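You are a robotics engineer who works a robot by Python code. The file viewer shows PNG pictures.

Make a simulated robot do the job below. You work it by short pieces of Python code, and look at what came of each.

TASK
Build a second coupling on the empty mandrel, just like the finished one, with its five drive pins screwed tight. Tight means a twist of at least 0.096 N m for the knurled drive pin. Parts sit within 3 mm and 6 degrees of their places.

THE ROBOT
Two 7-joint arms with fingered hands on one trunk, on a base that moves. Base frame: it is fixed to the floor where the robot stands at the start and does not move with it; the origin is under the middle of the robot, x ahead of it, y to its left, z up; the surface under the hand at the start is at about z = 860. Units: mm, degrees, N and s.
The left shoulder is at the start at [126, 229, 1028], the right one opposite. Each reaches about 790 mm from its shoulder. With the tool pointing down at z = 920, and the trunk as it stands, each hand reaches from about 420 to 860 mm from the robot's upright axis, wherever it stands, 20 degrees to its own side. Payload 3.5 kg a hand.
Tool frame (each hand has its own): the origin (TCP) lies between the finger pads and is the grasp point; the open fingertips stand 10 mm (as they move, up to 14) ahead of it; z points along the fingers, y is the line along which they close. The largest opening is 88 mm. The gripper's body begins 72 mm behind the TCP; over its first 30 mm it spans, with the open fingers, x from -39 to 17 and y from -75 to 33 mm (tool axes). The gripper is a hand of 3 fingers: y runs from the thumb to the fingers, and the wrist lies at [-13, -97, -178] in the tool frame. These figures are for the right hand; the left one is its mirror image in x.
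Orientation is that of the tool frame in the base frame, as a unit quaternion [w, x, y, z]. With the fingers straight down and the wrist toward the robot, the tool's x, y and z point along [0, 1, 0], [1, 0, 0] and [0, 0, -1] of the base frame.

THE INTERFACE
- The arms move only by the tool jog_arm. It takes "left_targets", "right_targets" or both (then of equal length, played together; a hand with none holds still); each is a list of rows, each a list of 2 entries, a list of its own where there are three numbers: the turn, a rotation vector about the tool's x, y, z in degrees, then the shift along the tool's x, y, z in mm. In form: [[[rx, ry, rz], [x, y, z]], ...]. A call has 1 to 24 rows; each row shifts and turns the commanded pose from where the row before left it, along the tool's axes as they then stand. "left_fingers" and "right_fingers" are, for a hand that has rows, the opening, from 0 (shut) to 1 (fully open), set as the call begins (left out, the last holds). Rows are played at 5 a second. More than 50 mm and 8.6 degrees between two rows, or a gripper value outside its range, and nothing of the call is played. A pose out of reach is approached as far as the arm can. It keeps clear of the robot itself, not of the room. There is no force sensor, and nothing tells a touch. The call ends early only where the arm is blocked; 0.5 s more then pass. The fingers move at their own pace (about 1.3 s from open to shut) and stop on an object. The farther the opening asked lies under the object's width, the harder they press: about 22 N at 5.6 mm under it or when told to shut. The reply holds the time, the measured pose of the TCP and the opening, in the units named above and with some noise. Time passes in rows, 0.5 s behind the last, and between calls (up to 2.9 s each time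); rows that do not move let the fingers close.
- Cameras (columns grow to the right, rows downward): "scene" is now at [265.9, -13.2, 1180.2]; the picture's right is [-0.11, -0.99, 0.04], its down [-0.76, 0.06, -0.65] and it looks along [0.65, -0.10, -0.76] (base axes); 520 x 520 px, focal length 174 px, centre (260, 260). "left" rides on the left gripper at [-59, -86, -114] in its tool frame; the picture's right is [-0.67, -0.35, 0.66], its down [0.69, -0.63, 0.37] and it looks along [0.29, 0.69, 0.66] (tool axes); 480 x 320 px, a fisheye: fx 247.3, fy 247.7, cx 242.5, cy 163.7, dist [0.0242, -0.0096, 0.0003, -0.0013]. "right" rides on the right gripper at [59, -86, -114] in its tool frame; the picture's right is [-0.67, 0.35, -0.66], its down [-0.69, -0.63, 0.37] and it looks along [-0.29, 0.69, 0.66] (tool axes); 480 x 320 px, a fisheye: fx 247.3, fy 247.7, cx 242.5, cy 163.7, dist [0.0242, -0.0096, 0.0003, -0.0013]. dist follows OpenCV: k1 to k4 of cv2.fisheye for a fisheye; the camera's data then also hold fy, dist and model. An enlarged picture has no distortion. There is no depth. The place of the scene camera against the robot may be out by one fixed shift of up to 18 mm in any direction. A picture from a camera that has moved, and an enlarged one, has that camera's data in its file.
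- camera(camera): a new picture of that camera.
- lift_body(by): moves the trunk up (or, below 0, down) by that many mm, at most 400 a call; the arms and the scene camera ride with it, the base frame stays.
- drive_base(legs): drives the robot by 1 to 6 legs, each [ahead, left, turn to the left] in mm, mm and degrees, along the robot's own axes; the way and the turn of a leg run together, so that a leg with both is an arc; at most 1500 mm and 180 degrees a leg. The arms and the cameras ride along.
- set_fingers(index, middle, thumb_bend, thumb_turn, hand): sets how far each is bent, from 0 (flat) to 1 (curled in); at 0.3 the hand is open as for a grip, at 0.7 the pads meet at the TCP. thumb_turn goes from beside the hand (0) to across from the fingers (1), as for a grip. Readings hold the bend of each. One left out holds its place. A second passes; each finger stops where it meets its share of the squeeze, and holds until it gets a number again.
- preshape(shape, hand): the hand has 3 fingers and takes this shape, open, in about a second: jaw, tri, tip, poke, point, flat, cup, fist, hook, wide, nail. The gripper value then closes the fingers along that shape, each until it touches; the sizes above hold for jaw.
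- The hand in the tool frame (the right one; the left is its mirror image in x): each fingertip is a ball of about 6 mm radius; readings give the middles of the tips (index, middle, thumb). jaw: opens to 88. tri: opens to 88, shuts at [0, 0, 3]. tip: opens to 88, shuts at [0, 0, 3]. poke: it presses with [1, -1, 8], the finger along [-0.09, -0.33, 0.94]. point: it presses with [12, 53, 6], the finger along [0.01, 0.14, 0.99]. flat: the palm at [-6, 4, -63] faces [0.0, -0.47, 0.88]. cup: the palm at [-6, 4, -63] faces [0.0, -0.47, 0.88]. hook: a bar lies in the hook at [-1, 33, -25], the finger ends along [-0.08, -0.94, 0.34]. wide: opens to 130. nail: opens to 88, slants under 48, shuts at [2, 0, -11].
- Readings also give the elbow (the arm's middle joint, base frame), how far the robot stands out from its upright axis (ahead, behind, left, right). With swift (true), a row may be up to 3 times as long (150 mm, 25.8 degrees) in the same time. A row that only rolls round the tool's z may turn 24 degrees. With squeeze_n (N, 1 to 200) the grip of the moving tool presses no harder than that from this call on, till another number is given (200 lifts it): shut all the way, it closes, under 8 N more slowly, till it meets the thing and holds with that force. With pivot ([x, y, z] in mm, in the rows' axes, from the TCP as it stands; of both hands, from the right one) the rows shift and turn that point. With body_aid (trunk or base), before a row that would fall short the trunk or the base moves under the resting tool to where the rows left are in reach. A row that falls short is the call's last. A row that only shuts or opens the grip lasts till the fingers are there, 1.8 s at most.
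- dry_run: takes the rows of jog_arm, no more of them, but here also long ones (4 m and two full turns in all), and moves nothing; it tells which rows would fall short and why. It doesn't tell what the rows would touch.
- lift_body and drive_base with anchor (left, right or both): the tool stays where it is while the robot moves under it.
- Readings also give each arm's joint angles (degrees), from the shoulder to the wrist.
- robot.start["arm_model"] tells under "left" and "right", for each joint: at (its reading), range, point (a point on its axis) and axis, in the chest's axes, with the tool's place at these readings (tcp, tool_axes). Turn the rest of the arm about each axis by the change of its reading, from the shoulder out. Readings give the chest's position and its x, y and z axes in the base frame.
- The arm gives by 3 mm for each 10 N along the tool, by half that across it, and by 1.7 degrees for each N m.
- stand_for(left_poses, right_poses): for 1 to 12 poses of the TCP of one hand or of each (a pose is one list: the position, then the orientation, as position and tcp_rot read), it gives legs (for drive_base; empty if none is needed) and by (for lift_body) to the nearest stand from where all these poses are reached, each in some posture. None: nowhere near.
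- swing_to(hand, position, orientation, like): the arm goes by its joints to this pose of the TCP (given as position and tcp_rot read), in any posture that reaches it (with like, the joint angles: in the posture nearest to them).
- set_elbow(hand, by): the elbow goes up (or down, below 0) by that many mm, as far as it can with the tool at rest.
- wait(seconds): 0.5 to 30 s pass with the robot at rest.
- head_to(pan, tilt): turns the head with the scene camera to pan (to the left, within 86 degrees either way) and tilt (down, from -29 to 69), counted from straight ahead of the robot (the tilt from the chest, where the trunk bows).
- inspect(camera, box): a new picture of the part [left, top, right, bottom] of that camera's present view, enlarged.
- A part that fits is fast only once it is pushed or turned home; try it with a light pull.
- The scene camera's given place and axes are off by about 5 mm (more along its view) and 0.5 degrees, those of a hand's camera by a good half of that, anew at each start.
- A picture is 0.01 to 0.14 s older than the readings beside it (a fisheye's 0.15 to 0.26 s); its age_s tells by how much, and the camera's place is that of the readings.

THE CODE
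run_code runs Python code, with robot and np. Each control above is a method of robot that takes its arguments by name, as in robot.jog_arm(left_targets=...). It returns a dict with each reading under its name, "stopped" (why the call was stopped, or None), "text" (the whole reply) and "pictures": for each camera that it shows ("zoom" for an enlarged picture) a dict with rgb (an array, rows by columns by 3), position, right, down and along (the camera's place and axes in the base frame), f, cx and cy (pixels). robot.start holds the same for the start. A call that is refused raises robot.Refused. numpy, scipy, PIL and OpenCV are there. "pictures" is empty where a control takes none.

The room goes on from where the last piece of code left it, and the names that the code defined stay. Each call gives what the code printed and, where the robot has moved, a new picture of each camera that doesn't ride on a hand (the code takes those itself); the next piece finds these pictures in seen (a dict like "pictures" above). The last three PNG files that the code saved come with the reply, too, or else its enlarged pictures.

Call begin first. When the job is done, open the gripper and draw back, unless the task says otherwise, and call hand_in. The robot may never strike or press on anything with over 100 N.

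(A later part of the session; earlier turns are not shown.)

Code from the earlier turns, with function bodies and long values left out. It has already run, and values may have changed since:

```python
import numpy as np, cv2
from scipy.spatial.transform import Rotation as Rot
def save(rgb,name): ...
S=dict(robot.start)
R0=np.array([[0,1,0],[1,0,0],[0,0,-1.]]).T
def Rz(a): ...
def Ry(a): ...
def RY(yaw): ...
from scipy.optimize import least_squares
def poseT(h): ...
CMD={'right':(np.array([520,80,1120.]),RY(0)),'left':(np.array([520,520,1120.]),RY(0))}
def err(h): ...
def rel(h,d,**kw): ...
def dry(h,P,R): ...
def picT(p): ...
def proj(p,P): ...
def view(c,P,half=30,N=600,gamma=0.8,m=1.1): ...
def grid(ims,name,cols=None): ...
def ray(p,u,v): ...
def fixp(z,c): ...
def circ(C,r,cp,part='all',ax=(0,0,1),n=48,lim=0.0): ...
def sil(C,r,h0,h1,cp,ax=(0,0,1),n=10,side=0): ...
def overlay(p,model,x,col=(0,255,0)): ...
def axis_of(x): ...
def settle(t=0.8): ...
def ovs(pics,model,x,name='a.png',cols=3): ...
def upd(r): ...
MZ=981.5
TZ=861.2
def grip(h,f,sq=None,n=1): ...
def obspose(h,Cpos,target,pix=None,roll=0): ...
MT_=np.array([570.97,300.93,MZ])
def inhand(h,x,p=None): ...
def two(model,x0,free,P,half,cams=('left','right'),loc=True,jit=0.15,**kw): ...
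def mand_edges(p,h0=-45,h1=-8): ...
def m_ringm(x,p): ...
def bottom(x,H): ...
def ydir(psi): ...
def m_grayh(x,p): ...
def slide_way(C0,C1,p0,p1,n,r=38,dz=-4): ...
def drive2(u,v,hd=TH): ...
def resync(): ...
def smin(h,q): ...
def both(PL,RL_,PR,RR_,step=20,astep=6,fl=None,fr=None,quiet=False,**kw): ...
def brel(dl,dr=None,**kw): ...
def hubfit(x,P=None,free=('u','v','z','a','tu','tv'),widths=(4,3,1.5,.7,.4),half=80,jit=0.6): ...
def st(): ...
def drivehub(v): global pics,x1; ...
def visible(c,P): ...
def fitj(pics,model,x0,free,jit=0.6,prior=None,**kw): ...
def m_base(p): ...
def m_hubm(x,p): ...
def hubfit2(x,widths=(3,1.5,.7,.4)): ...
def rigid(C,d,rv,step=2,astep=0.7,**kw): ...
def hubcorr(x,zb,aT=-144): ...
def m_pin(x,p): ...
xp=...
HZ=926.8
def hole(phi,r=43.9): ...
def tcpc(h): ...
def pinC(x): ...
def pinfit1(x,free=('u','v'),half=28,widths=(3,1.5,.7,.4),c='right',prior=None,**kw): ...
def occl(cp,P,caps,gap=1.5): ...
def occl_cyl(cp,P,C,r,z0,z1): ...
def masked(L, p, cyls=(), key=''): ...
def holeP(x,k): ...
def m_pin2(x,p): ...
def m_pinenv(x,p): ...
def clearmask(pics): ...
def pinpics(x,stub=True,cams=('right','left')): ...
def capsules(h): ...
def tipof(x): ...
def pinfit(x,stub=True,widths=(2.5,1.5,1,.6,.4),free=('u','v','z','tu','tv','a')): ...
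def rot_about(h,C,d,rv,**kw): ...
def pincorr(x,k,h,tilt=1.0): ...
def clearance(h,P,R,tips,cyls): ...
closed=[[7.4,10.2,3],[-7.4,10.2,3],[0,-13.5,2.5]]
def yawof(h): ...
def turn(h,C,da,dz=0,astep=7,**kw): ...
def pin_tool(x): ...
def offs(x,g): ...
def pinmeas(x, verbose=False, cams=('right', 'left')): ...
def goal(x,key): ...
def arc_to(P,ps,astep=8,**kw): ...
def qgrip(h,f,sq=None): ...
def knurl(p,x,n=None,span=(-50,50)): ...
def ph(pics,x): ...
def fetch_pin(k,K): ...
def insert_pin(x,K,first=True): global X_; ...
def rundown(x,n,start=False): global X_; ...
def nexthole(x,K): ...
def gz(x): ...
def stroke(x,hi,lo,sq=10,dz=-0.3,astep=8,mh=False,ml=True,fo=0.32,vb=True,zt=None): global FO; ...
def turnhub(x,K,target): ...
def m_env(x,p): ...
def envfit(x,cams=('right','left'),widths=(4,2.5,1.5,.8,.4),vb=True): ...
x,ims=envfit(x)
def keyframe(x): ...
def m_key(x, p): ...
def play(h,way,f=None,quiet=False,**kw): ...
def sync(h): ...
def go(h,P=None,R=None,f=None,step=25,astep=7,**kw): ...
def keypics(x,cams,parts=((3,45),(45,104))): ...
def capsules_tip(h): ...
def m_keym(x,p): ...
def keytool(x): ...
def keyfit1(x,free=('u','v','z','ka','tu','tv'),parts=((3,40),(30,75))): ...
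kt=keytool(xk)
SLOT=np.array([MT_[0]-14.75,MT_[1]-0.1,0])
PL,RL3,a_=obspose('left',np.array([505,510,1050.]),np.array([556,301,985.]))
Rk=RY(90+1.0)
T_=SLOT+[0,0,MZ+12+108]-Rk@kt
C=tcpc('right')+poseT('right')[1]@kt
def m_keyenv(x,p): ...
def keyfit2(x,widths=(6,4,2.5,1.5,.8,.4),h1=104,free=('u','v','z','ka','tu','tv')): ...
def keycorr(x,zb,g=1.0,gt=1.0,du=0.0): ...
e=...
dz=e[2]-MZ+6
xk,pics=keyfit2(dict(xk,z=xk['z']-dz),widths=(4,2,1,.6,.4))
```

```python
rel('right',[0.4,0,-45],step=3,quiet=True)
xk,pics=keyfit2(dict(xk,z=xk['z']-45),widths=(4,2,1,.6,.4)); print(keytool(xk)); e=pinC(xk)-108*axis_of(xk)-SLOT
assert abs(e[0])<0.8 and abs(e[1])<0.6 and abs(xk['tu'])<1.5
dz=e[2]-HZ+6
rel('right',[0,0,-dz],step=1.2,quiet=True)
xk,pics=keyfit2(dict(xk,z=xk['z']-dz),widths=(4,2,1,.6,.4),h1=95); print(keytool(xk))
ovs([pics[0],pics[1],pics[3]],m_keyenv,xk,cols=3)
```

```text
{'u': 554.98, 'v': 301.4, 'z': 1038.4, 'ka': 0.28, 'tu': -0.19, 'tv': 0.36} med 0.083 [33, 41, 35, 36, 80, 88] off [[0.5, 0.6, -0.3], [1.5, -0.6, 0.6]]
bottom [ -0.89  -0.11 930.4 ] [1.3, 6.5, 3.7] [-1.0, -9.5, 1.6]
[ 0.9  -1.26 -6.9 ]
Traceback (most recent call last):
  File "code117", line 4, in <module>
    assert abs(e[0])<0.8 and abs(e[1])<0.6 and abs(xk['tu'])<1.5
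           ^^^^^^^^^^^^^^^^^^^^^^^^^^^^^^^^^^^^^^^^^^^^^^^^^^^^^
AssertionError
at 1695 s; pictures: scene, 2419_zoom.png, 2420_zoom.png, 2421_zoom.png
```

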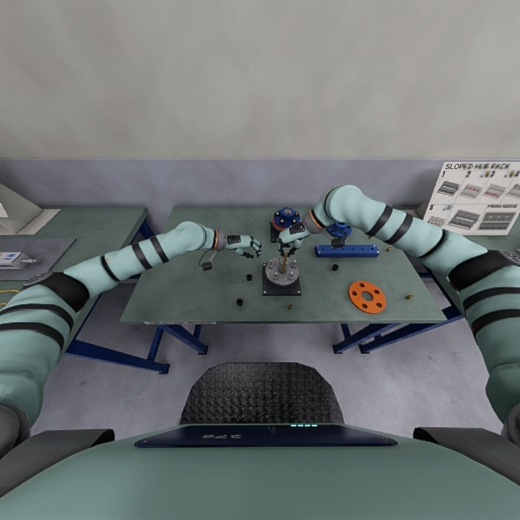

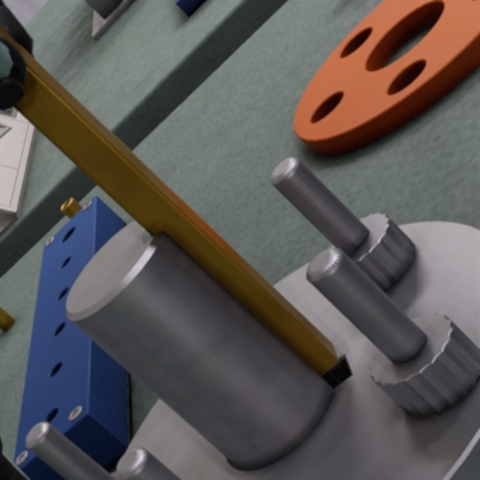

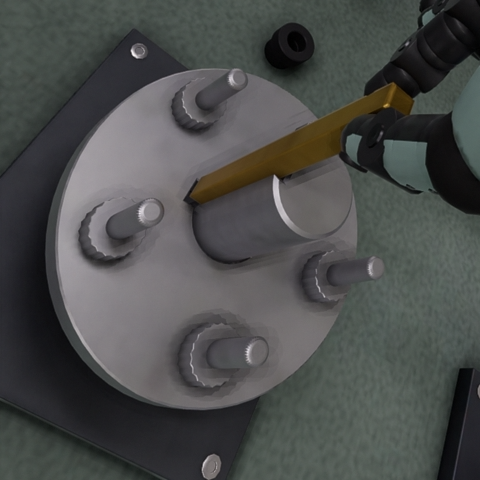

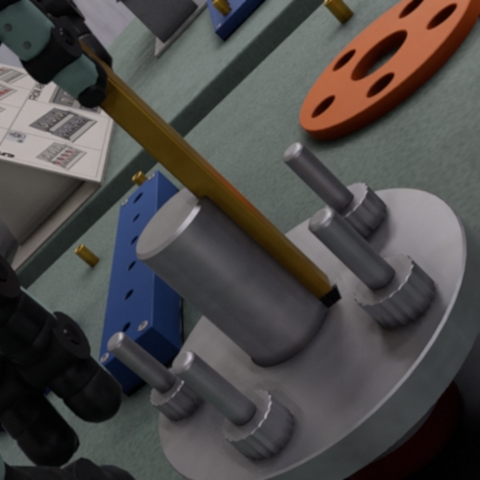

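```python
for it in range(4):
    if abs(e[0])<0.5 and abs(e[1])<0.5: break
    rel('right',[-0.8*e[0],-0.8*e[1],0],quiet=True)
    xk,pics=keyfit2(xk,widths=(3,2,1,.6,.4)); e=pinC(xk)-108*axis_of(xk)-SLOT
assert abs(e[0])<0.7 and abs(e[1])<0.6
dz=e[2]-HZ+5
rel('right',[0,0,-dz],step=1.0,quiet=True)
xk,pics=keyfit2(dict(xk,z=xk['z']-dz),widths=(4,2,1,.6,.4),h1=95); print(keytool(xk))
ovs([pics[0],pics[1],pics[3]],m_keyenv,xk,cols=3)
```

```text
{'u': 556.37, 'v': 301.34, 'z': 1037.91, 'ka': 0.31, 'tu': 0.49, 'tv': 0.35} med 0.081 [35, 38, 36, 38, 90, 89] off [[1.0, 0.8, 0.2], [1.6, -0.5, 0.5]]
bottom [ -0.78  -0.16 929.92] [1.3, 6.5, 3.7] [-1.0, -9.5, 1.6]
{'u': 556.83, 'v': 301.27, 'z': 1038.57, 'ka': 0.2, 'tu': 0.65, 'tv': 0.28} med 0.085 [36, 38, 40, 38, 85, 89] off [[-0.1, 0.6, 0.5], [1.4, -0.6, 0.6]]
bottom [ -0.62  -0.09 930.58] [1.3, 6.5, 3.7] [-1.0, -9.5, 1.6]
{'u': 557.1, 'v': 301.48, 'z': 1037.98, 'ka': 0.15, 'tu': 0.94, 'tv': 0.43} med 0.078 [34, 39, 39, 39, 84, 87] off [[-0.1, 1.3, 0.5], [1.4, -0.5, 0.6]]
bottom [ -0.9   -0.15 930.  ] [1.3, 6.5, 3.7] [-1.0, -9.5, 1.6]
{'u': 558.37, 'v': 301.51, 'z': 1038.12, 'ka': 0.42, 'tu': 2.21, 'tv': 0.41} med 0.084 [39, 43, 40, 38, 78, 89] off [[1.4, 0.4, 0.4], [1.5, -0.5, 0.6]]
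bottom [ -2.02  -0.1  930.2 ] [1.3, 6.5, 3.7] [-1.0, -9.5, 1.6]
Traceback (most recent call last):
  File "code118", line 6, in <module>
    assert abs(e[0])<0.7 and abs(e[1])<0.6
           ^^^^^^^^^^^^^^^^^^^^^^^^^^^^^^^
AssertionError
at 1700 s; pictures: scene, 2453_zoom.png, 2454_zoom.png, 2455_zoom.png
```

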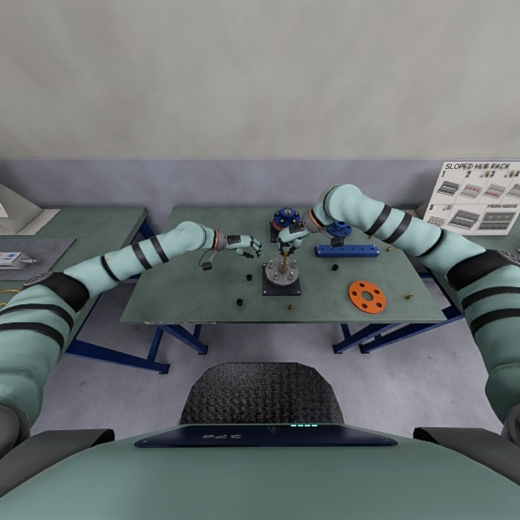

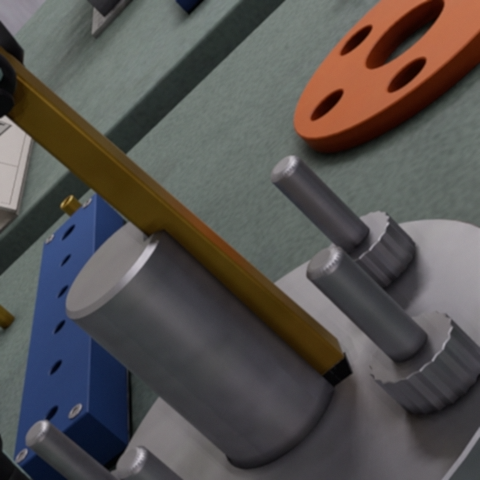

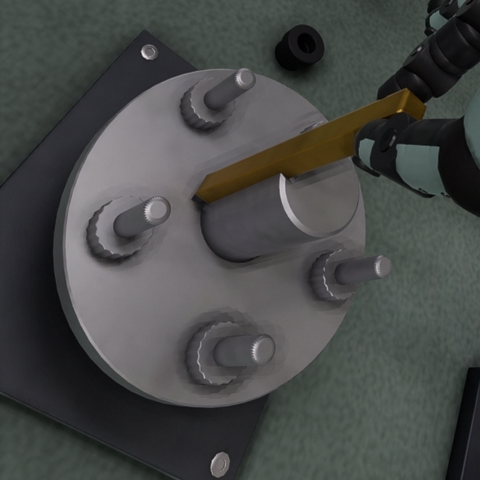

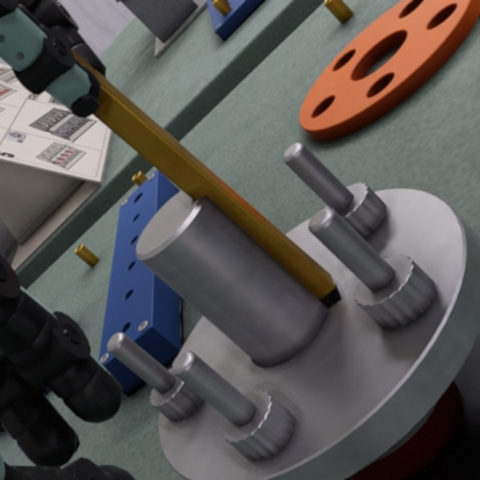

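```python
rot_about('right',pinC(xk),np.array([-3.3,-0.3,0]),[0,-2.8,0],step=1,astep=0.7,quiet=True)
xk,pics=keyfit2(dict(xk,u=xk['u']-3.3,tu=-0.5),widths=(4,3,2,1,.6,.4)); e=pinC(xk)-108*axis_of(xk)-SLOT; print(keytool(xk))
ovs([pics[1],pics[3]],m_keyenv,xk,cols=2)
```

```text
{'u': 554.65, 'v': 301.02, 'z': 1038.55, 'ka': 0.42, 'tu': -0.8, 'tv': 0.1} med 0.091 [35, 36, 40, 35, 90, 87] off [[0.2, 0.8, 0.8], [1.4, -0.5, 0.6]]
bottom [ -0.06  -0.01 930.56] [1.3, 6.5, 3.7] [-1.0, -9.5, 1.6]
[ 0.93 -1.53 -6.87]
at 1702 s; pictures: scene, a.png
```

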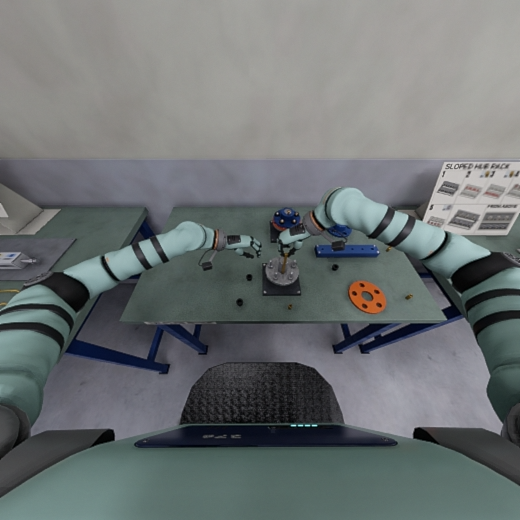

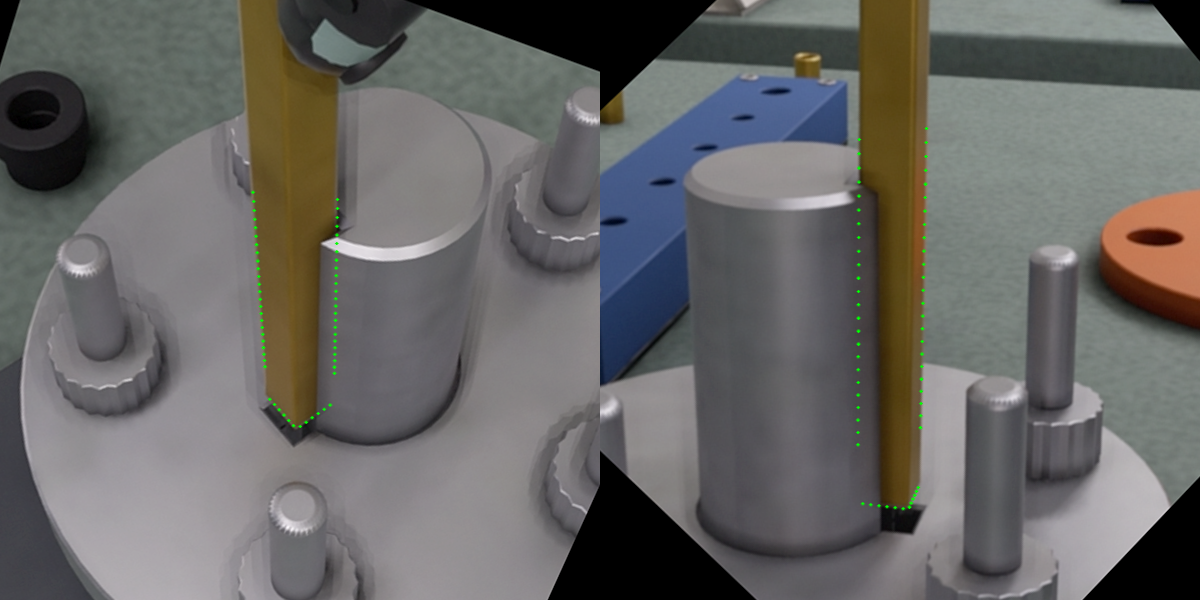

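```python
rel('right',[0,0,-9],step=1.0,quiet=True)
xk,pics=keyfit2(dict(xk,z=xk['z']-9),widths=(5,3,2,1,.6,.4),h1=95); print(keytool(xk))
ovs([pics[0],pics[3]],m_keyenv,xk,cols=2)
```

```text
{'u': 554.87, 'v': 301.23, 'z': 1028.96, 'ka': 0.49, 'tu': -0.69, 'tv': 0.25} med 0.074 [36, 24, 40, 24, 77, 92] off [[1.2, 0.1, 0.4], [1.5, -0.5, 0.6]]
bottom [ -0.05  -0.08 920.97] [1.3, 6.5, 3.7] [-1.0, -9.5, 1.6]
[ 0.87 -1.75 -6.8 ]
at 1705 s; pictures: scene, a.png
```

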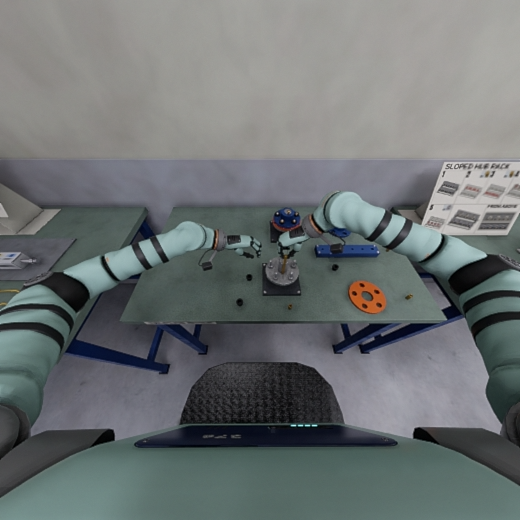

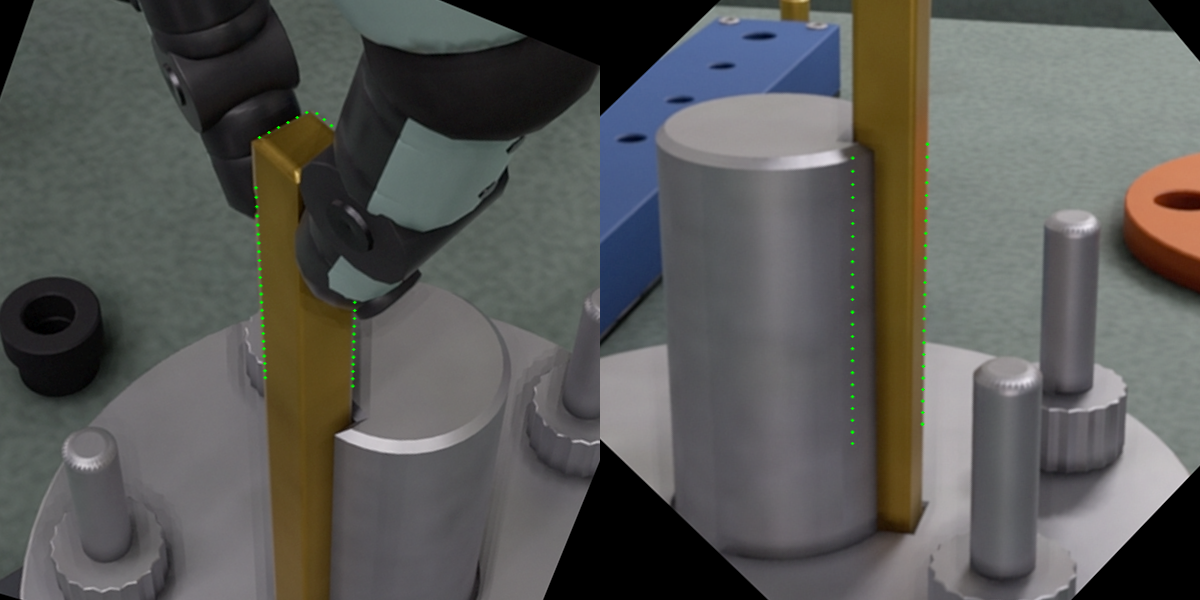

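```python
rot_about('right',pinC(xk),np.array([0.9,0,-15]),[0,1.5,0],step=1.5,astep=0.7,quiet=True)
rel('right',[0,0,-16.5],step=1.5)
grip('right',0.3)
rel('right',[0,0,25],step=6,quiet=True)
def keyfit3(x):
    pics=[]
    for c in('right','left'):
        caps=capsules_tip('right')+capsules('left')
        q=view(c,pinC(x)-[0,0,15],28); q.update(hr=(2,13),grp=c,caps=caps); pics.append(q)
        q=view(c,[MT_[0],MT_[1],960],62); q.update(what='env',grp=c,caps=caps); pics.append(q)
    return fitj(pics,m_keyenv,x,['u','v','z'],jit=0.8,widths=(4,3,2,1,.6,.4)),pics
xk,pics=keyfit3(dict(xk,u=556,v=301,z=995,tu=0,tv=0))
ovs([pics[0],pics[2],pics[3]],m_keyenv,xk,cols=3)
```

```text
right at [557.41 301.78 989.8 ] err [-1.04  0.82 -0.23] [ 0.09  0.36 -0.24] w 2.8
grip right 0.3 w 24.5 [[0.3, 21.2, 3.5], [-6.8, -3.3, -39.2], [-1.8, -20.3, 2.8]] 
{'u': 555.41, 'v': 300.87, 'z': 994.53} med 0.074 [54, 100, 59, 88] off [[0.2, 1.4, 1.3], [1.4, -0.4, 0.6]]
at 1714 s; pictures: scene, a.png
```

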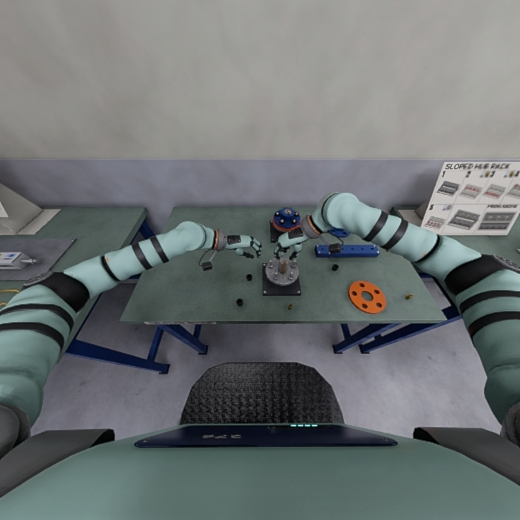

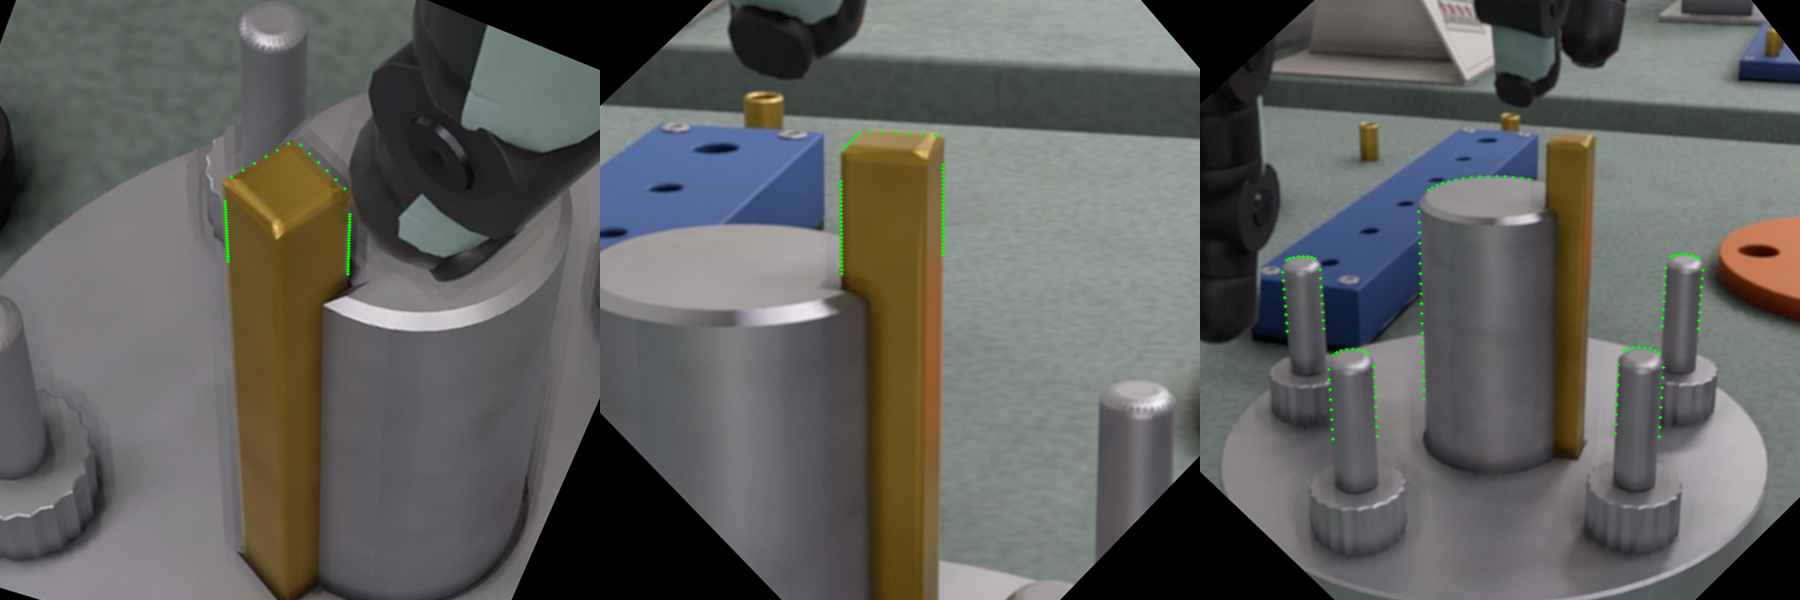

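```python
go('right',[556,280,1050],RY(50))
upd(robot.preshape(shape='tri',hand='right'))
go('left',[540,520,1040],RY(-20))
go('right',f=0.33)
x=dict(x,a=0.1)
KEYC=np.array([555.6,300.9,0])
for k in range(5):
    Hh=holeP(x,k); cy=[(MT_,15,HZ,MZ),(KEYC,5.5,HZ,995)]+[(holeP(x,j),4,HZ,963) for j in range(5) if j!=k]
    ok=[ps for ps in range(-100,181,5) if min(clearance('right',Hh+[0,0,9],RY(ps),t,cy) for t in(closed,[[7.4,20,3],[-7.4,20,3],[0,-21,2.5]]))>2.5]
    print(k,72*k,ok)
```

```text
0 0 [-100, -95, -90, -85, -80, -75, -70, -65, -60, -55, -50, -45, 45, 50, 55, 60, 65, 70, 75, 80, 85, 90, 95, 100, 105, 110, 115, 120, 125]
1 72 [-50, -45, -40, -35, -30, -25, -20, -15, -10, -5, 0, 5, 10, 15, 20, 25, 30, 115, 120, 125, 130, 135, 140, 145, 150, 155, 160, 165, 170, 175, 180]
2 144 [20, 25, 30, 35, 40, 45, 50, 55, 60, 65, 70, 75, 80, 85, 90]
3 216 [-85, -80, -75, -70, -65, -60, -55, -50, -45, -40, -35, -30, -25, -20, 120, 125, 130, 135, 140, 145, 150, 155, 160, 165, 170]
4 288 [-30, -25, -20, -15, -10, -5, 0, 5, 10, 15, 20, 25, 30, 35, 40, 45, 50, 165, 170, 175, 180]
at 1724 s; pictures: scene
```

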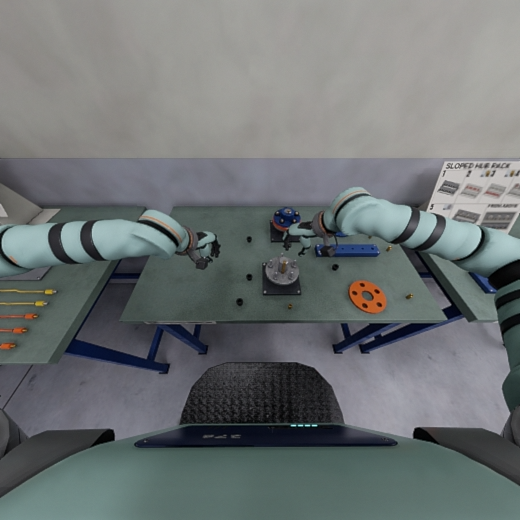

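```python
ZS=927.65
def ownpin(k,widths=(4,2.5,1.5,.8,.4)):
    Hh=holeP({'a':0.1},k); y=dict(xp,u=Hh[0],v=Hh[1],z=ZS,tu=0,tv=0,a=0.1)
    p=view('right',pinC(y)+[0,0,12],28); p.update(grp='right',caps=capsules('right'))
    y=fitj([p],m_pin2,y,['u','v','z'],jit=0.01,widths=widths,prior=dict(z=(ZS,1.0)),verbose=False)
    return y,p
BOXES=[[20,20,150,150],[20,170,150,300],[130,10,240,120],[290,0,400,110]]
def snap():
    settle(0.8); out=[]
    for b_ in BOXES: out.append(fixp(picT(robot.inspect(camera='right',box=b_)['pictures']['zoom']),'right'))
    return out,tcpc('right'),capsules('right')
def twist(A,B):
    (pa,tc,caps),(pb,_,_)=A,B; X=[];U_=[];I=[]
    for i,(p,q) in enumerate(zip(pa,pb)):
        g0=cv2.cvtColor(p['rgb'],cv2.COLOR_RGB2GRAY); g1=cv2.cvtColor(q['rgb'],cv2.COLOR_RGB2GRAY)
        g0=cv2.GaussianBlur(g0,(0,0),1.2);g1=cv2.GaussianBlur(g1,(0,0),1.2); g1=np.clip(g1*(g0.mean()/g1.mean()),0,255).astype(np.uint8)
        pts=np.array([[u,v] for u in range(50,440,35) for v in range(50,440,35)],np.float32)
        p1,st_,er=cv2.calcOpticalFlowPyrLK(g0,g1,pts,None,winSize=(45,45),maxLevel=2); p0,_,_=cv2.calcOpticalFlowPyrLK(g1,g0,p1,None,winSize=(45,45),maxLevel=2)
        for a_,b_,c_,s_ in zip(pts,p1,p0,st_[:,0]):
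            if not s_ or np.linalg.norm(a_-c_)>0.15: continue
            o,d=ray(p,*(a_+.5))
            if d[2]>-0.05: continue
            Q=o+d*(HZ-o[2])/d[2]
            if np.linalg.norm((Q-MT_)[:2])>58:
                Q=o+d*(TZ-o[2])/d[2]
                if abs(Q[0]-MT_[0])<70 and abs(Q[1]-MT_[1])<70: Q=o+d*(871.8-o[2])/d[2]
                if not(405<Q[0]<1000 and -235<Q[1]<830): continue
            X.append(Q);U_.append(b_+.5);I.append(i)
    X=np.array(X);U_=np.array(U_);I=np.array(I)
    ok=~occl(pa[0]['position'],X,[(a_,b_,r+6) for a_,b_,r in caps+capsules('left')])&~occl_cyl(pa[0]['position'],X,MT_,22,HZ,997)
    X,U_,I=X[ok],U_[ok],I[ok]
    def res(d):
        Rd=Rot.from_rotvec(d[3:],degrees=True).as_matrix(); Y=tc+(X-tc-d[:3])@Rd
        return np.concatenate([(proj(pa[i],Y[I==i])-U_[I==i]).ravel() for i in set(I)]+[d[:3]*0.05])
    s=least_squares(res,np.zeros(6),loss='cauchy',f_scale=0.3)
    return s.x,len(X),np.median(np.abs(s.fun))
def seat_hand(k,ps,ztcp=9.0):
    for it in range(3):
        y,p=ownpin(k); e=pinC(y)+[0,0,ztcp-(ZS-HZ)]-0.8*CMD['right'][1][:,1]*-1*0-tcpc('right')
        if np.abs(e[:2]).max()<0.8 and abs(e[2])<0.6: break
        rel('right',e*(1 if it==0 else 0.7),step=4,quiet=True)
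    return y,p,e
def visit(k,ps):
    Hh=holeP({'a':0.1},k)
    if CMD['right'][0][2]<1020: go('right',CMD['right'][0]*[1,1,0]+[0,0,1035],step=12)
    go('right',Hh+[0,0,108],RY(ps),f=0.33); go('right',Hh+[0,0,22],step=12)
def tight(k,hi,da=40,ztcp=9.0):
    y,p,e=seat_hand(k,hi,ztcp); p0=knurl(p,y,18,(-45,20)); P0=CMD['right'][0].copy()
    qgrip('right',0,200); settle(0.6); t0=S['right_fingertips']
    turn('right',CMD['right'][0],-da,astep=4); A=snap(); t1=S['right_fingertips']
    held=view('right',pinC(y)+[0,0,12],28,N=400)
    qgrip('right',0.35); B=snap()
    d,n,m=twist(A,B)
    sync('right'); turn('right',CMD['right'][0],hi-yawof('right'),astep=8)
    y,p=ownpin(k); p1=knurl(p,y,18,(-45,20))
    fm=lambda t:' '.join('%.0f,%.0f'%(a[0],a[1]) for a in t)
    print('pin',k,'phase',p0[0],'->',p1[0],'(%.1f %.1f)'%(p0[1],p1[1]),'spring-back',d,'n',n,'med %.2f'%m,'twist %.3f'%(-d[5]/1.7),fm(t0),'->',fm(t1))
    return held,p
visit(2,75)
ims=[]
for i in range(2):
    h_,p=tight(2,75); ims+=[h_]
grid(ims+[cv2.resize(p['rgb'],(400,400))],'a.png',3)
```

```text
pin 2 phase 12.9 -> 10.5 (1.7 1.8) spring-back [-0.04 -1.23  0.58 -0.11  0.03 -0.19] n 415 med 0.09 twist 0.113 7,11 -8,12 0,-13 -> 7,11 -8,11 -4,-11
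pin 2 phase 10.7 -> 10.4 (1.8 1.6) spring-back [ 1.02  0.86  0.49 -0.   -0.02 -0.31] n 406 med 0.11 twist 0.183 7,15 -7,14 -0,-13 -> 8,11 -8,11 -5,-10
at 1754 s; pictures: scene, a.png
```

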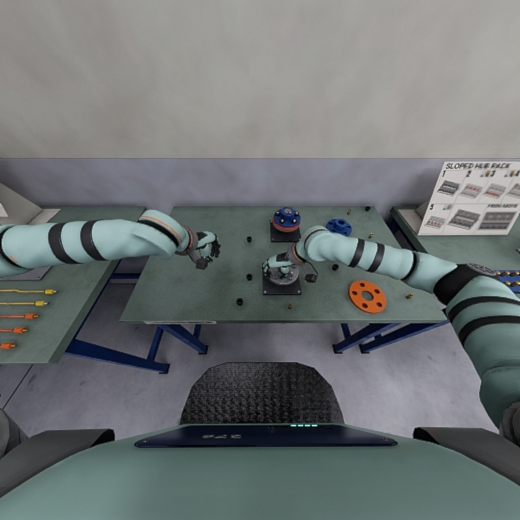

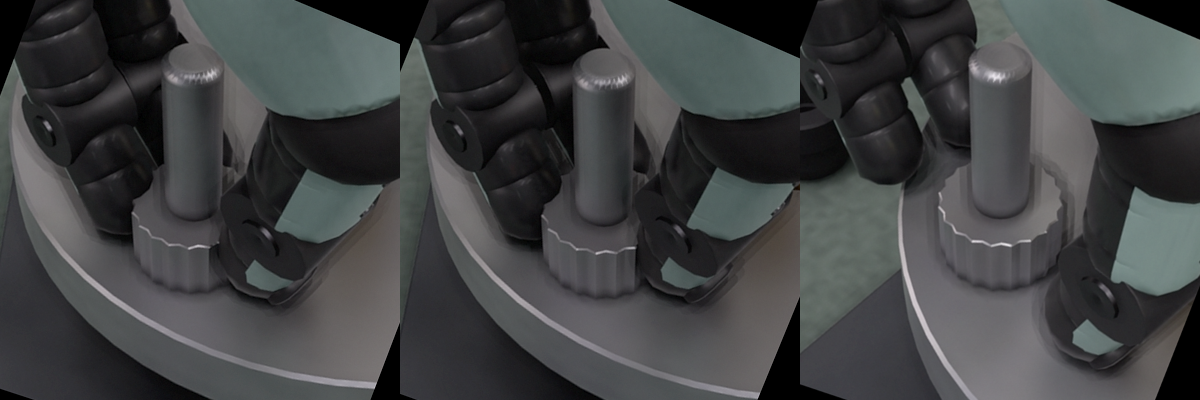

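```python
ims=[]
for da in(0.01,30,50):
    h_,p=tight(2,80,da); ims+=[h_]
grid(ims,'a.png',3)
```

```text
pin 2 phase 11.1 -> 10.0 (1.6 1.9) spring-back [ 0.45 -1.37  0.29 -0.5   0.07  0.02] n 270 med 0.12 twist -0.013 7,11 -8,10 0,-11 -> 7,11 -8,11 0,-11
pin 2 phase 10.4 -> 10.3 (1.5 1.9) spring-back [ 0.08  0.56 -0.02 -0.05  0.19 -0.24] n 348 med 0.09 twist 0.142 7,15 -8,12 -0,-16 -> 8,12 -10,8 -6,-8
pin 2 phase 10.2 -> 18.0 (2.2 3.5) spring-back [-4.09 -4.5  -1.56  0.33  0.46 -0.08] n 314 med 0.11 twist 0.048 8,16 -8,10 -0,-11 -> 7,11 -7,7 6,7
at 1788 s; pictures: scene, a.png
```

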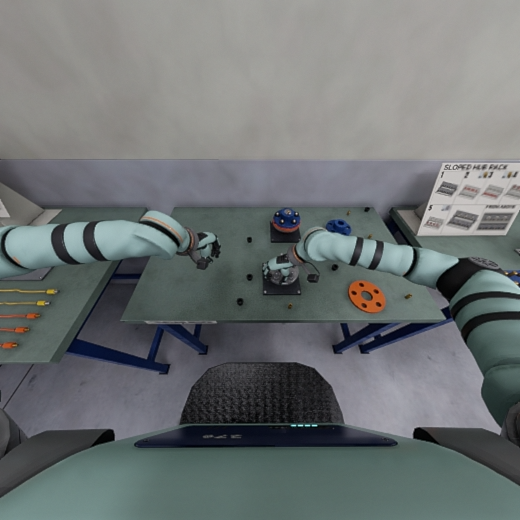

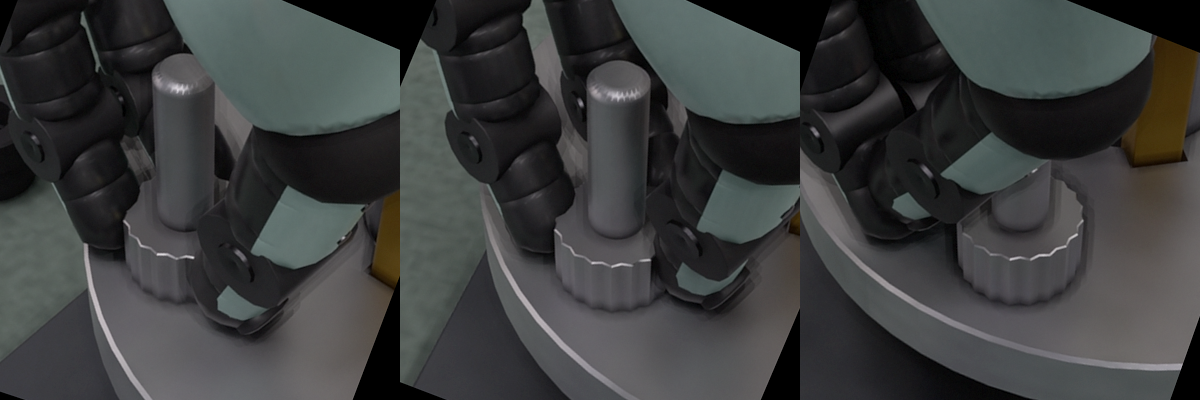

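```python
y,p=ownpin(2,widths=(7,4,2.5,1.5,.8,.4)); print(pinC(y)-tcpc('right'),y['_n'],S['right_fingertips'],err('right'))
save(overlay(p,m_pin2,y),'a.png')
```

```text
[ 5.47 -2.62 -6.2 ] [1] [[7.3, 21.4, 3.0], [-8.6, 19.0, 2.4], [15.0, -19.7, 1.7]] (array([-1.75, -0.3 ,  0.18]), array([-0.05,  0.46, -0.66]))
at 1788 s; pictures: a.png
```

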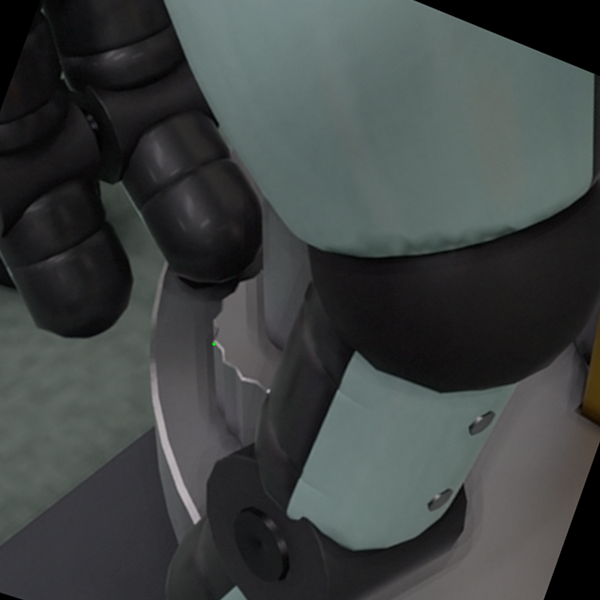

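```python
Hh=holeP({'a':0.1},2)
print(poseT('right')[0]-Hh,S['right_bend'])
grid([view('left',Hh+[0,0,25],55),view('scene',Hh+[0,0,25],55),view('right',Hh+[0,0,15],55)],'a.png')
```

```text
[-4.32  1.52  8.3 ] [0.57, 0.59, 0.58, 0.92]
at 1788 s; pictures: a.png
```

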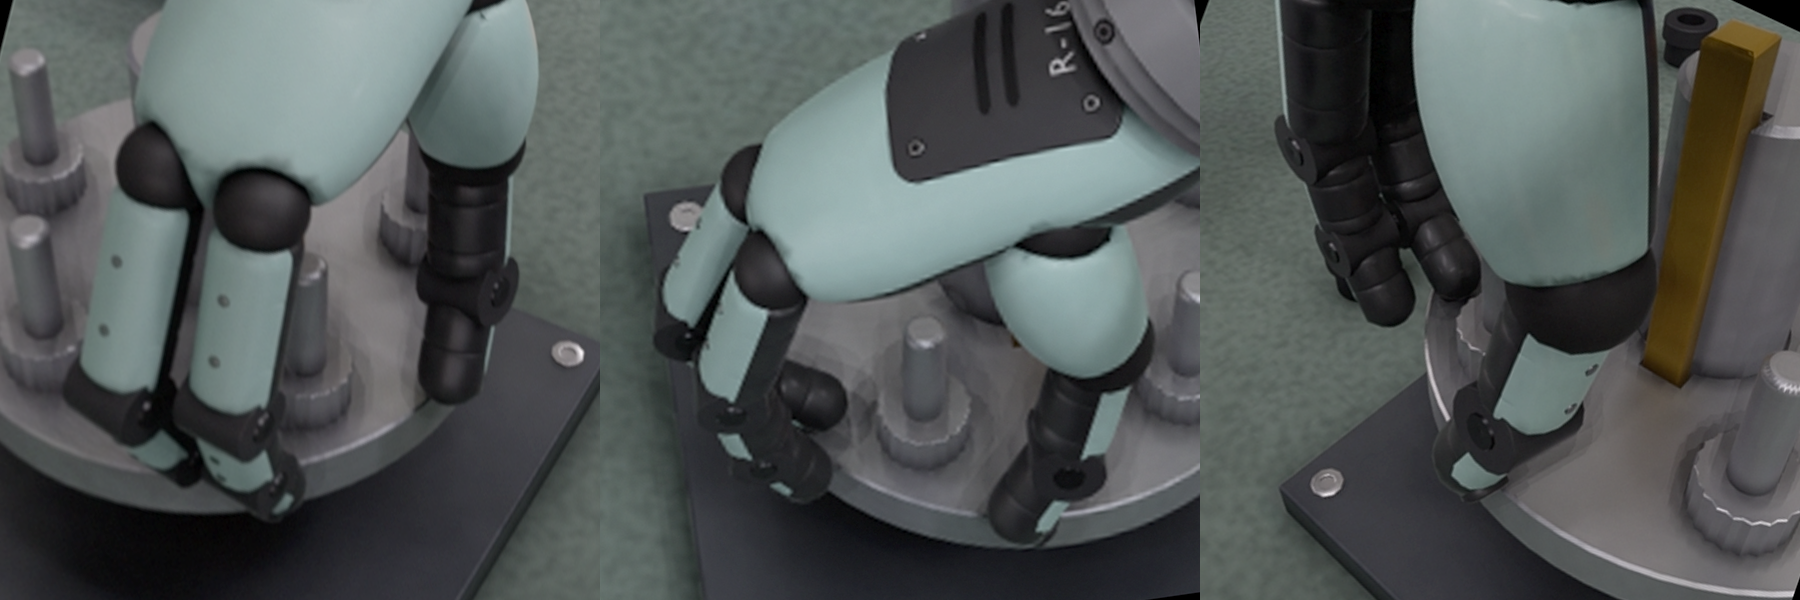

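```python
rel('right',[0,0,12],step=3); settle(1); print(S['right_fingertips'])
go('right',Hh+[0,0,21],RY(75),step=4)
def tight(k,hi,da=30,ztcp=9.2):
    y,p,e=seat_hand(k,hi,ztcp); p0=knurl(p,y,18,(-45,20)); P0=CMD['right'][0].copy()
    assert y['_n'][0]>35
    qgrip('right',0,200); settle(0.6); t0=S['right_fingertips']
    turn('right',CMD['right'][0],-da,astep=4); A=snap(); t1=S['right_fingertips']
    held=view('right',pinC(y)+[0,0,12],28,N=400)
    qgrip('right',0.36); B=snap()
    d,n,m=twist(A,B)
    rel('right',[0,0,9],step=4,quiet=True)
    go('right',holeP({'a':0.1},k)+[0,0,19],RY(hi),astep=8,step=4)
    y,p=ownpin(k); p1=knurl(p,y,18,(-45,20))
    fm=lambda t:' '.join('%.0f,%.0f'%(a[0],a[1]) for a in t)
    print('pin',k,'phase',p0[0],'->',p1[0],'(%.1f %.1f)'%(p0[1],p1[1]),'back',d,'n',n,'med %.2f'%m,'TWIST %.3f'%(-d[5]/1.7),fm(t0),'->',fm(t1))
    return held,p
ims=[]
for i in range(2):
    h_,p=tight(2,75); ims+=[h_]
grid(ims+[cv2.resize(p['rgb'],(400,400))],'a.png',3)
```

```text
right at [534.8  325.37 943.7 ] err [ 1.92 -3.1  -3.22] [-0.13  0.1  -0.08] w 31.1
[[7.3, 21.4, 3.0], [-6.5, 20.4, 2.7], [0.3, -22.0, 2.9]]
pin 2 phase 14.6 -> 12.7 (2.0 1.5) back [ 0.22 -1.86  0.42 -0.04  0.1  -0.19] n 346 med 0.10 TWIST 0.109 9,9 -9,10 -0,-11 -> 7,10 -8,11 -2,-11
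pin 2 phase 12.5 -> 9.6 (1.8 1.6) back [-1.35  1.56 -0.28 -0.04  0.22 -0.05] n 359 med 0.08 TWIST 0.029 7,11 -7,13 -0,-11 -> 8,14 -8,8 1,-8
at 1817 s; pictures: scene, a.png
```

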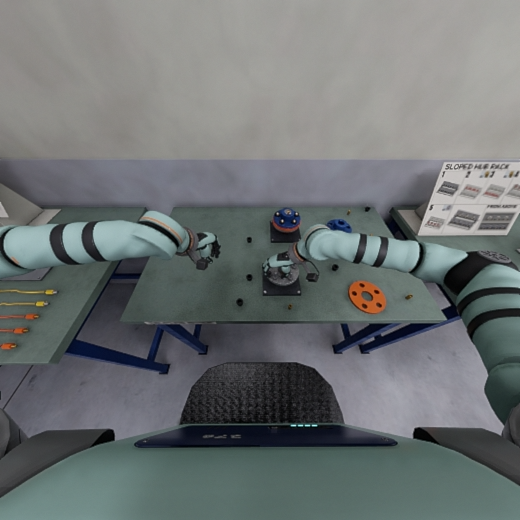

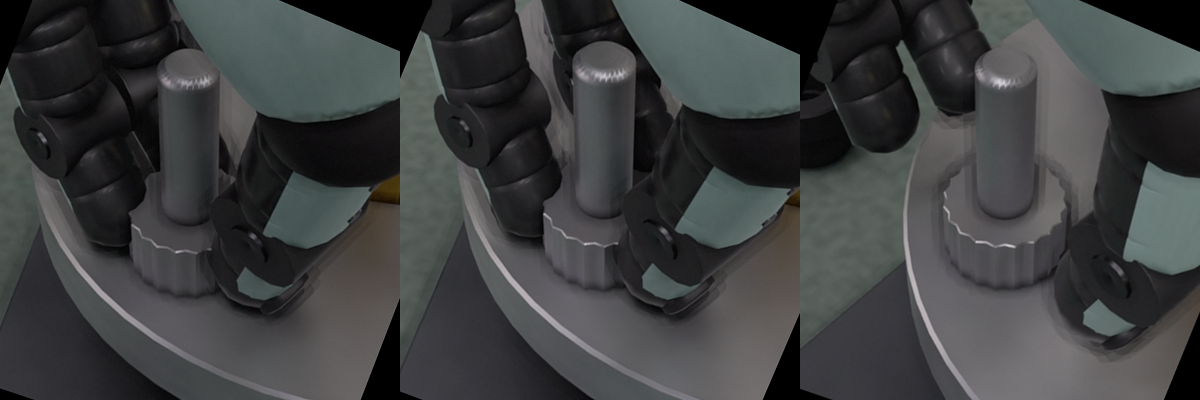

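```python
def RP_(ps): return Rz(ps)@Ry(-3.5)@R0
def tight(k,hi,da=30,ztcp=8.6):
    go('right',R=RP_(hi))
    y,p,e=seat_hand(k,hi,ztcp); p0=knurl(p,y,18,(-45,20)); P0=CMD['right'][0].copy()
    assert y['_n'][0]>35
    qgrip('right',0,200); settle(0.6); t0=S['right_fingertips']
    turn('right',CMD['right'][0],-da,astep=4); A=snap(); t1=S['right_fingertips']
    held=view('right',pinC(y)+[0,0,12],28,N=400)
    qgrip('right',0.36); B=snap()
    d,n,m=twist(A,B)
    rel('right',[0,0,9],step=4,quiet=True)
    go('right',holeP({'a':0.1},k)+[0,0,19],RP_(hi),astep=8,step=4)
    y,p=ownpin(k); p1=knurl(p,y,18,(-45,20))
    fm=lambda t:' '.join('%.0f,%.0f'%(a[0],a[1]) for a in t)
    print('pin',k,'phase',p0[0],'->',p1[0],'back',d,'e',e.round(1),'TWIST %.3f'%(-d[5]/1.7),fm(t0),'->',fm(t1))
    return held,p,-d[5]/1.7,(p1[0]-p0[0]+10)%20-10
ims=[]
for i in range(2):
    h_,p,tw,dp=tight(2,75); ims+=[h_]
grid(ims+[cv2.resize(p['rgb'],(400,400))],'a.png',3)
```

```text
pin 2 phase 9.6 -> 11.4 back [ 2.66  0.42  1.25 -0.26  0.39 -0.08] e [-0.6  0.6 -2.5] TWIST 0.050 7,11 -7,12 -2,-10 -> 6,9 -6,12 -8,-9
pin 2 phase 10.7 -> 11.3 back [ 2.34  0.7   1.24 -0.15  0.24 -0.29] e [ 0.1  1.1 -2.9] TWIST 0.173 10,11 -8,13 0,-9 -> 7,10 -8,13 -6,-8
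at 1852 s; pictures: scene, a.png
```

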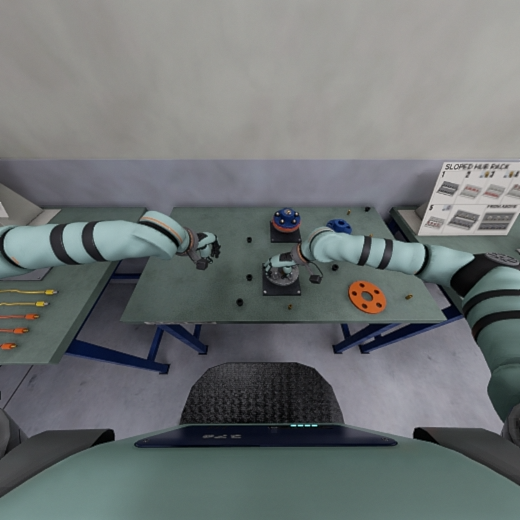

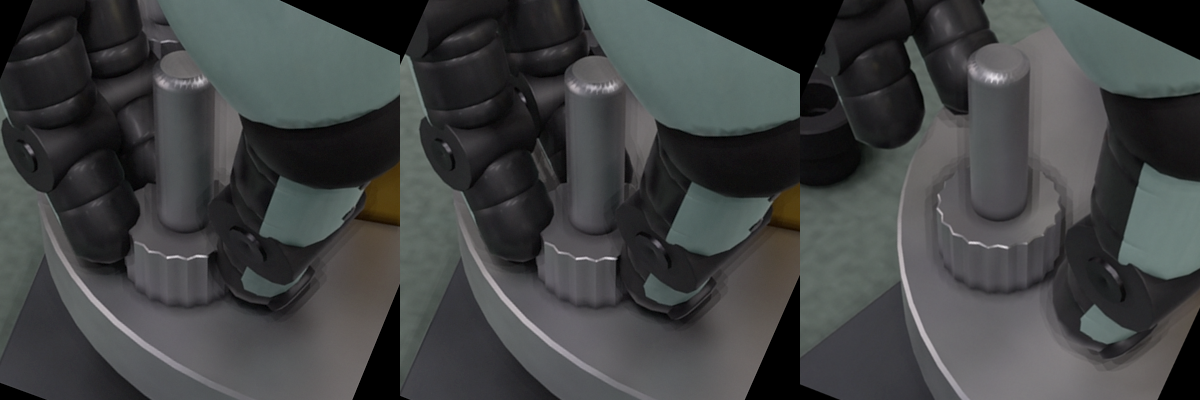

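```python
def RP_(ps): return Rz(ps)@Ry(-1.5)@R0
def seat_hand(k,ps,ztcp=9.0):
    for it in range(3):
        y,p=ownpin(k); e=pinC(y)+[0,0,ztcp-(ZS-HZ)]-tcpc('right')
        if np.abs(e[:2]).max()<0.8 and abs(e[2])<0.8 or it==2: break
        if it: e[2]=max(e[2],-1.2)
        rel('right',e*(1 if it==0 else 0.7),step=4,quiet=True)
    return y,p,e
TW={2:[0.113,0.183,0.142,0.109,0.173]}
def tighten(k,hi,n=5,go_=True):
    if go_: visit(k,hi)
    ims=[];calm=0
    for i in range(n):
        h_,p,tw,dp=tight(k,hi,30,9.2); ims.append(cv2.resize(h_['rgb'],(300,300))); TW.setdefault(k,[]).append(round(tw,3))
        calm=calm+1 if abs(dp)<1.8 and tw>0.1 else 0 if abs(dp)>=1.8 else calm
        if calm>=2 and max(TW[k])>0.13: print('tight'); break
    grid(ims,'a.png',5)
tighten(4,30)
```

```text
pin 4 phase 4.2 -> 5.1 back [ 0.24 -1.97  0.96 -0.01  0.12 -0.22] e [ 0.5  0.2 -0.4] TWIST 0.127 6,10 -8,11 -2,-11 -> 6,8 -11,11 -6,-11
pin 4 phase 4.2 -> 5.4 back [ 0.87 -0.87  0.74  0.03  0.2  -0.31] e [ 0.3 -0.1 -0.3] TWIST 0.185 7,11 -10,12 -1,-9 -> 11,10 -9,12 -3,-7
tight
at 1889 s; pictures: scene, a.png
```

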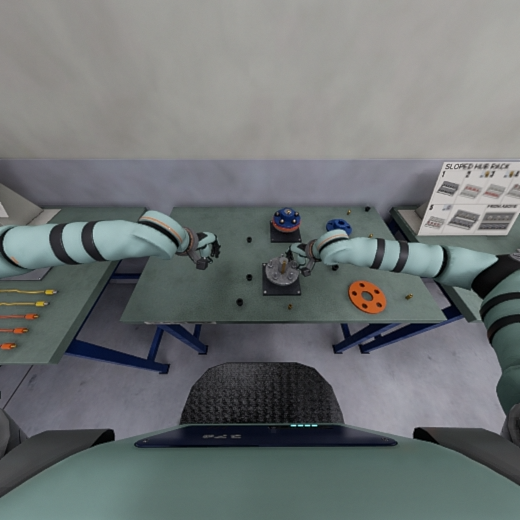

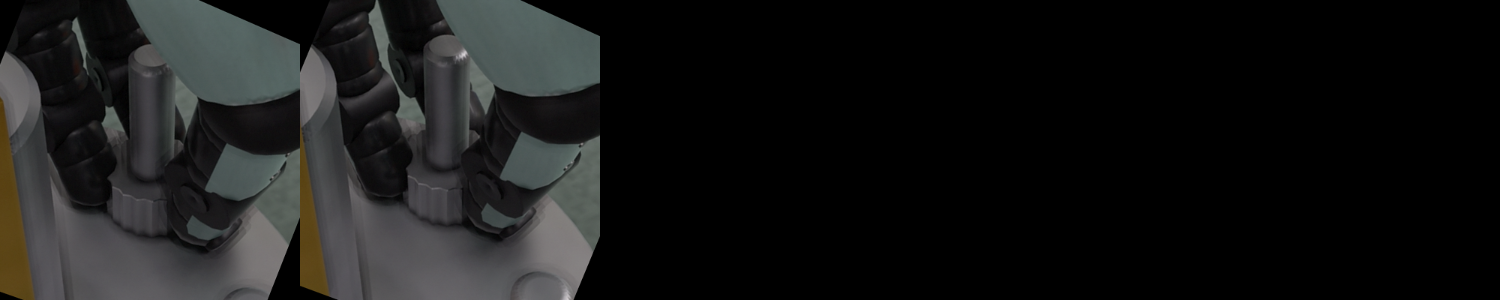

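```python
import inspect as _i
tighten(1,15)
print(TW)
```

```text
pin 1 phase 4.8 -> 0.8 back [-0.47  0.98  1.27  0.08  0.21 -0.44] e [-0.2  0.2 -1.3] TWIST 0.256 7,11 -9,10 -0,-11 -> 8,10 -10,9 -4,-10
pin 1 phase 0.1 -> 16.4 back [ 0.57 -2.57  0.52  0.01  0.1  -0.41] e [-0.5 -0.4 -0.4] TWIST 0.241 9,9 -9,10 -1,-10 -> 6,9 -7,12 -4,-11
pin 1 phase 15.7 -> 14.8 back [ 0.15 -2.11  0.94  0.06  0.25 -0.29] e [ 0.8 -0.5 -1.7] TWIST 0.168 6,11 -9,11 -2,-11 -> 7,9 -9,12 -4,-11
pin 1 phase 14.7 -> 13.4 back [ 0.4  -0.51  0.53  0.08  0.12 -0.21] e [ 0.2  0.5 -1.2] TWIST 0.124 7,11 -8,11 -1,-11 -> 6,9 -11,8 -4,-11
tight
{2: [0.113, 0.183, 0.142, 0.109, 0.173], 4: [np.float64(0.127), np.float64(0.185)], 1: [np.float64(0.256), np.float64(0.241), np.float64(0.168), np.float64(0.124)]}
at 1960 s; pictures: scene, a.png
```

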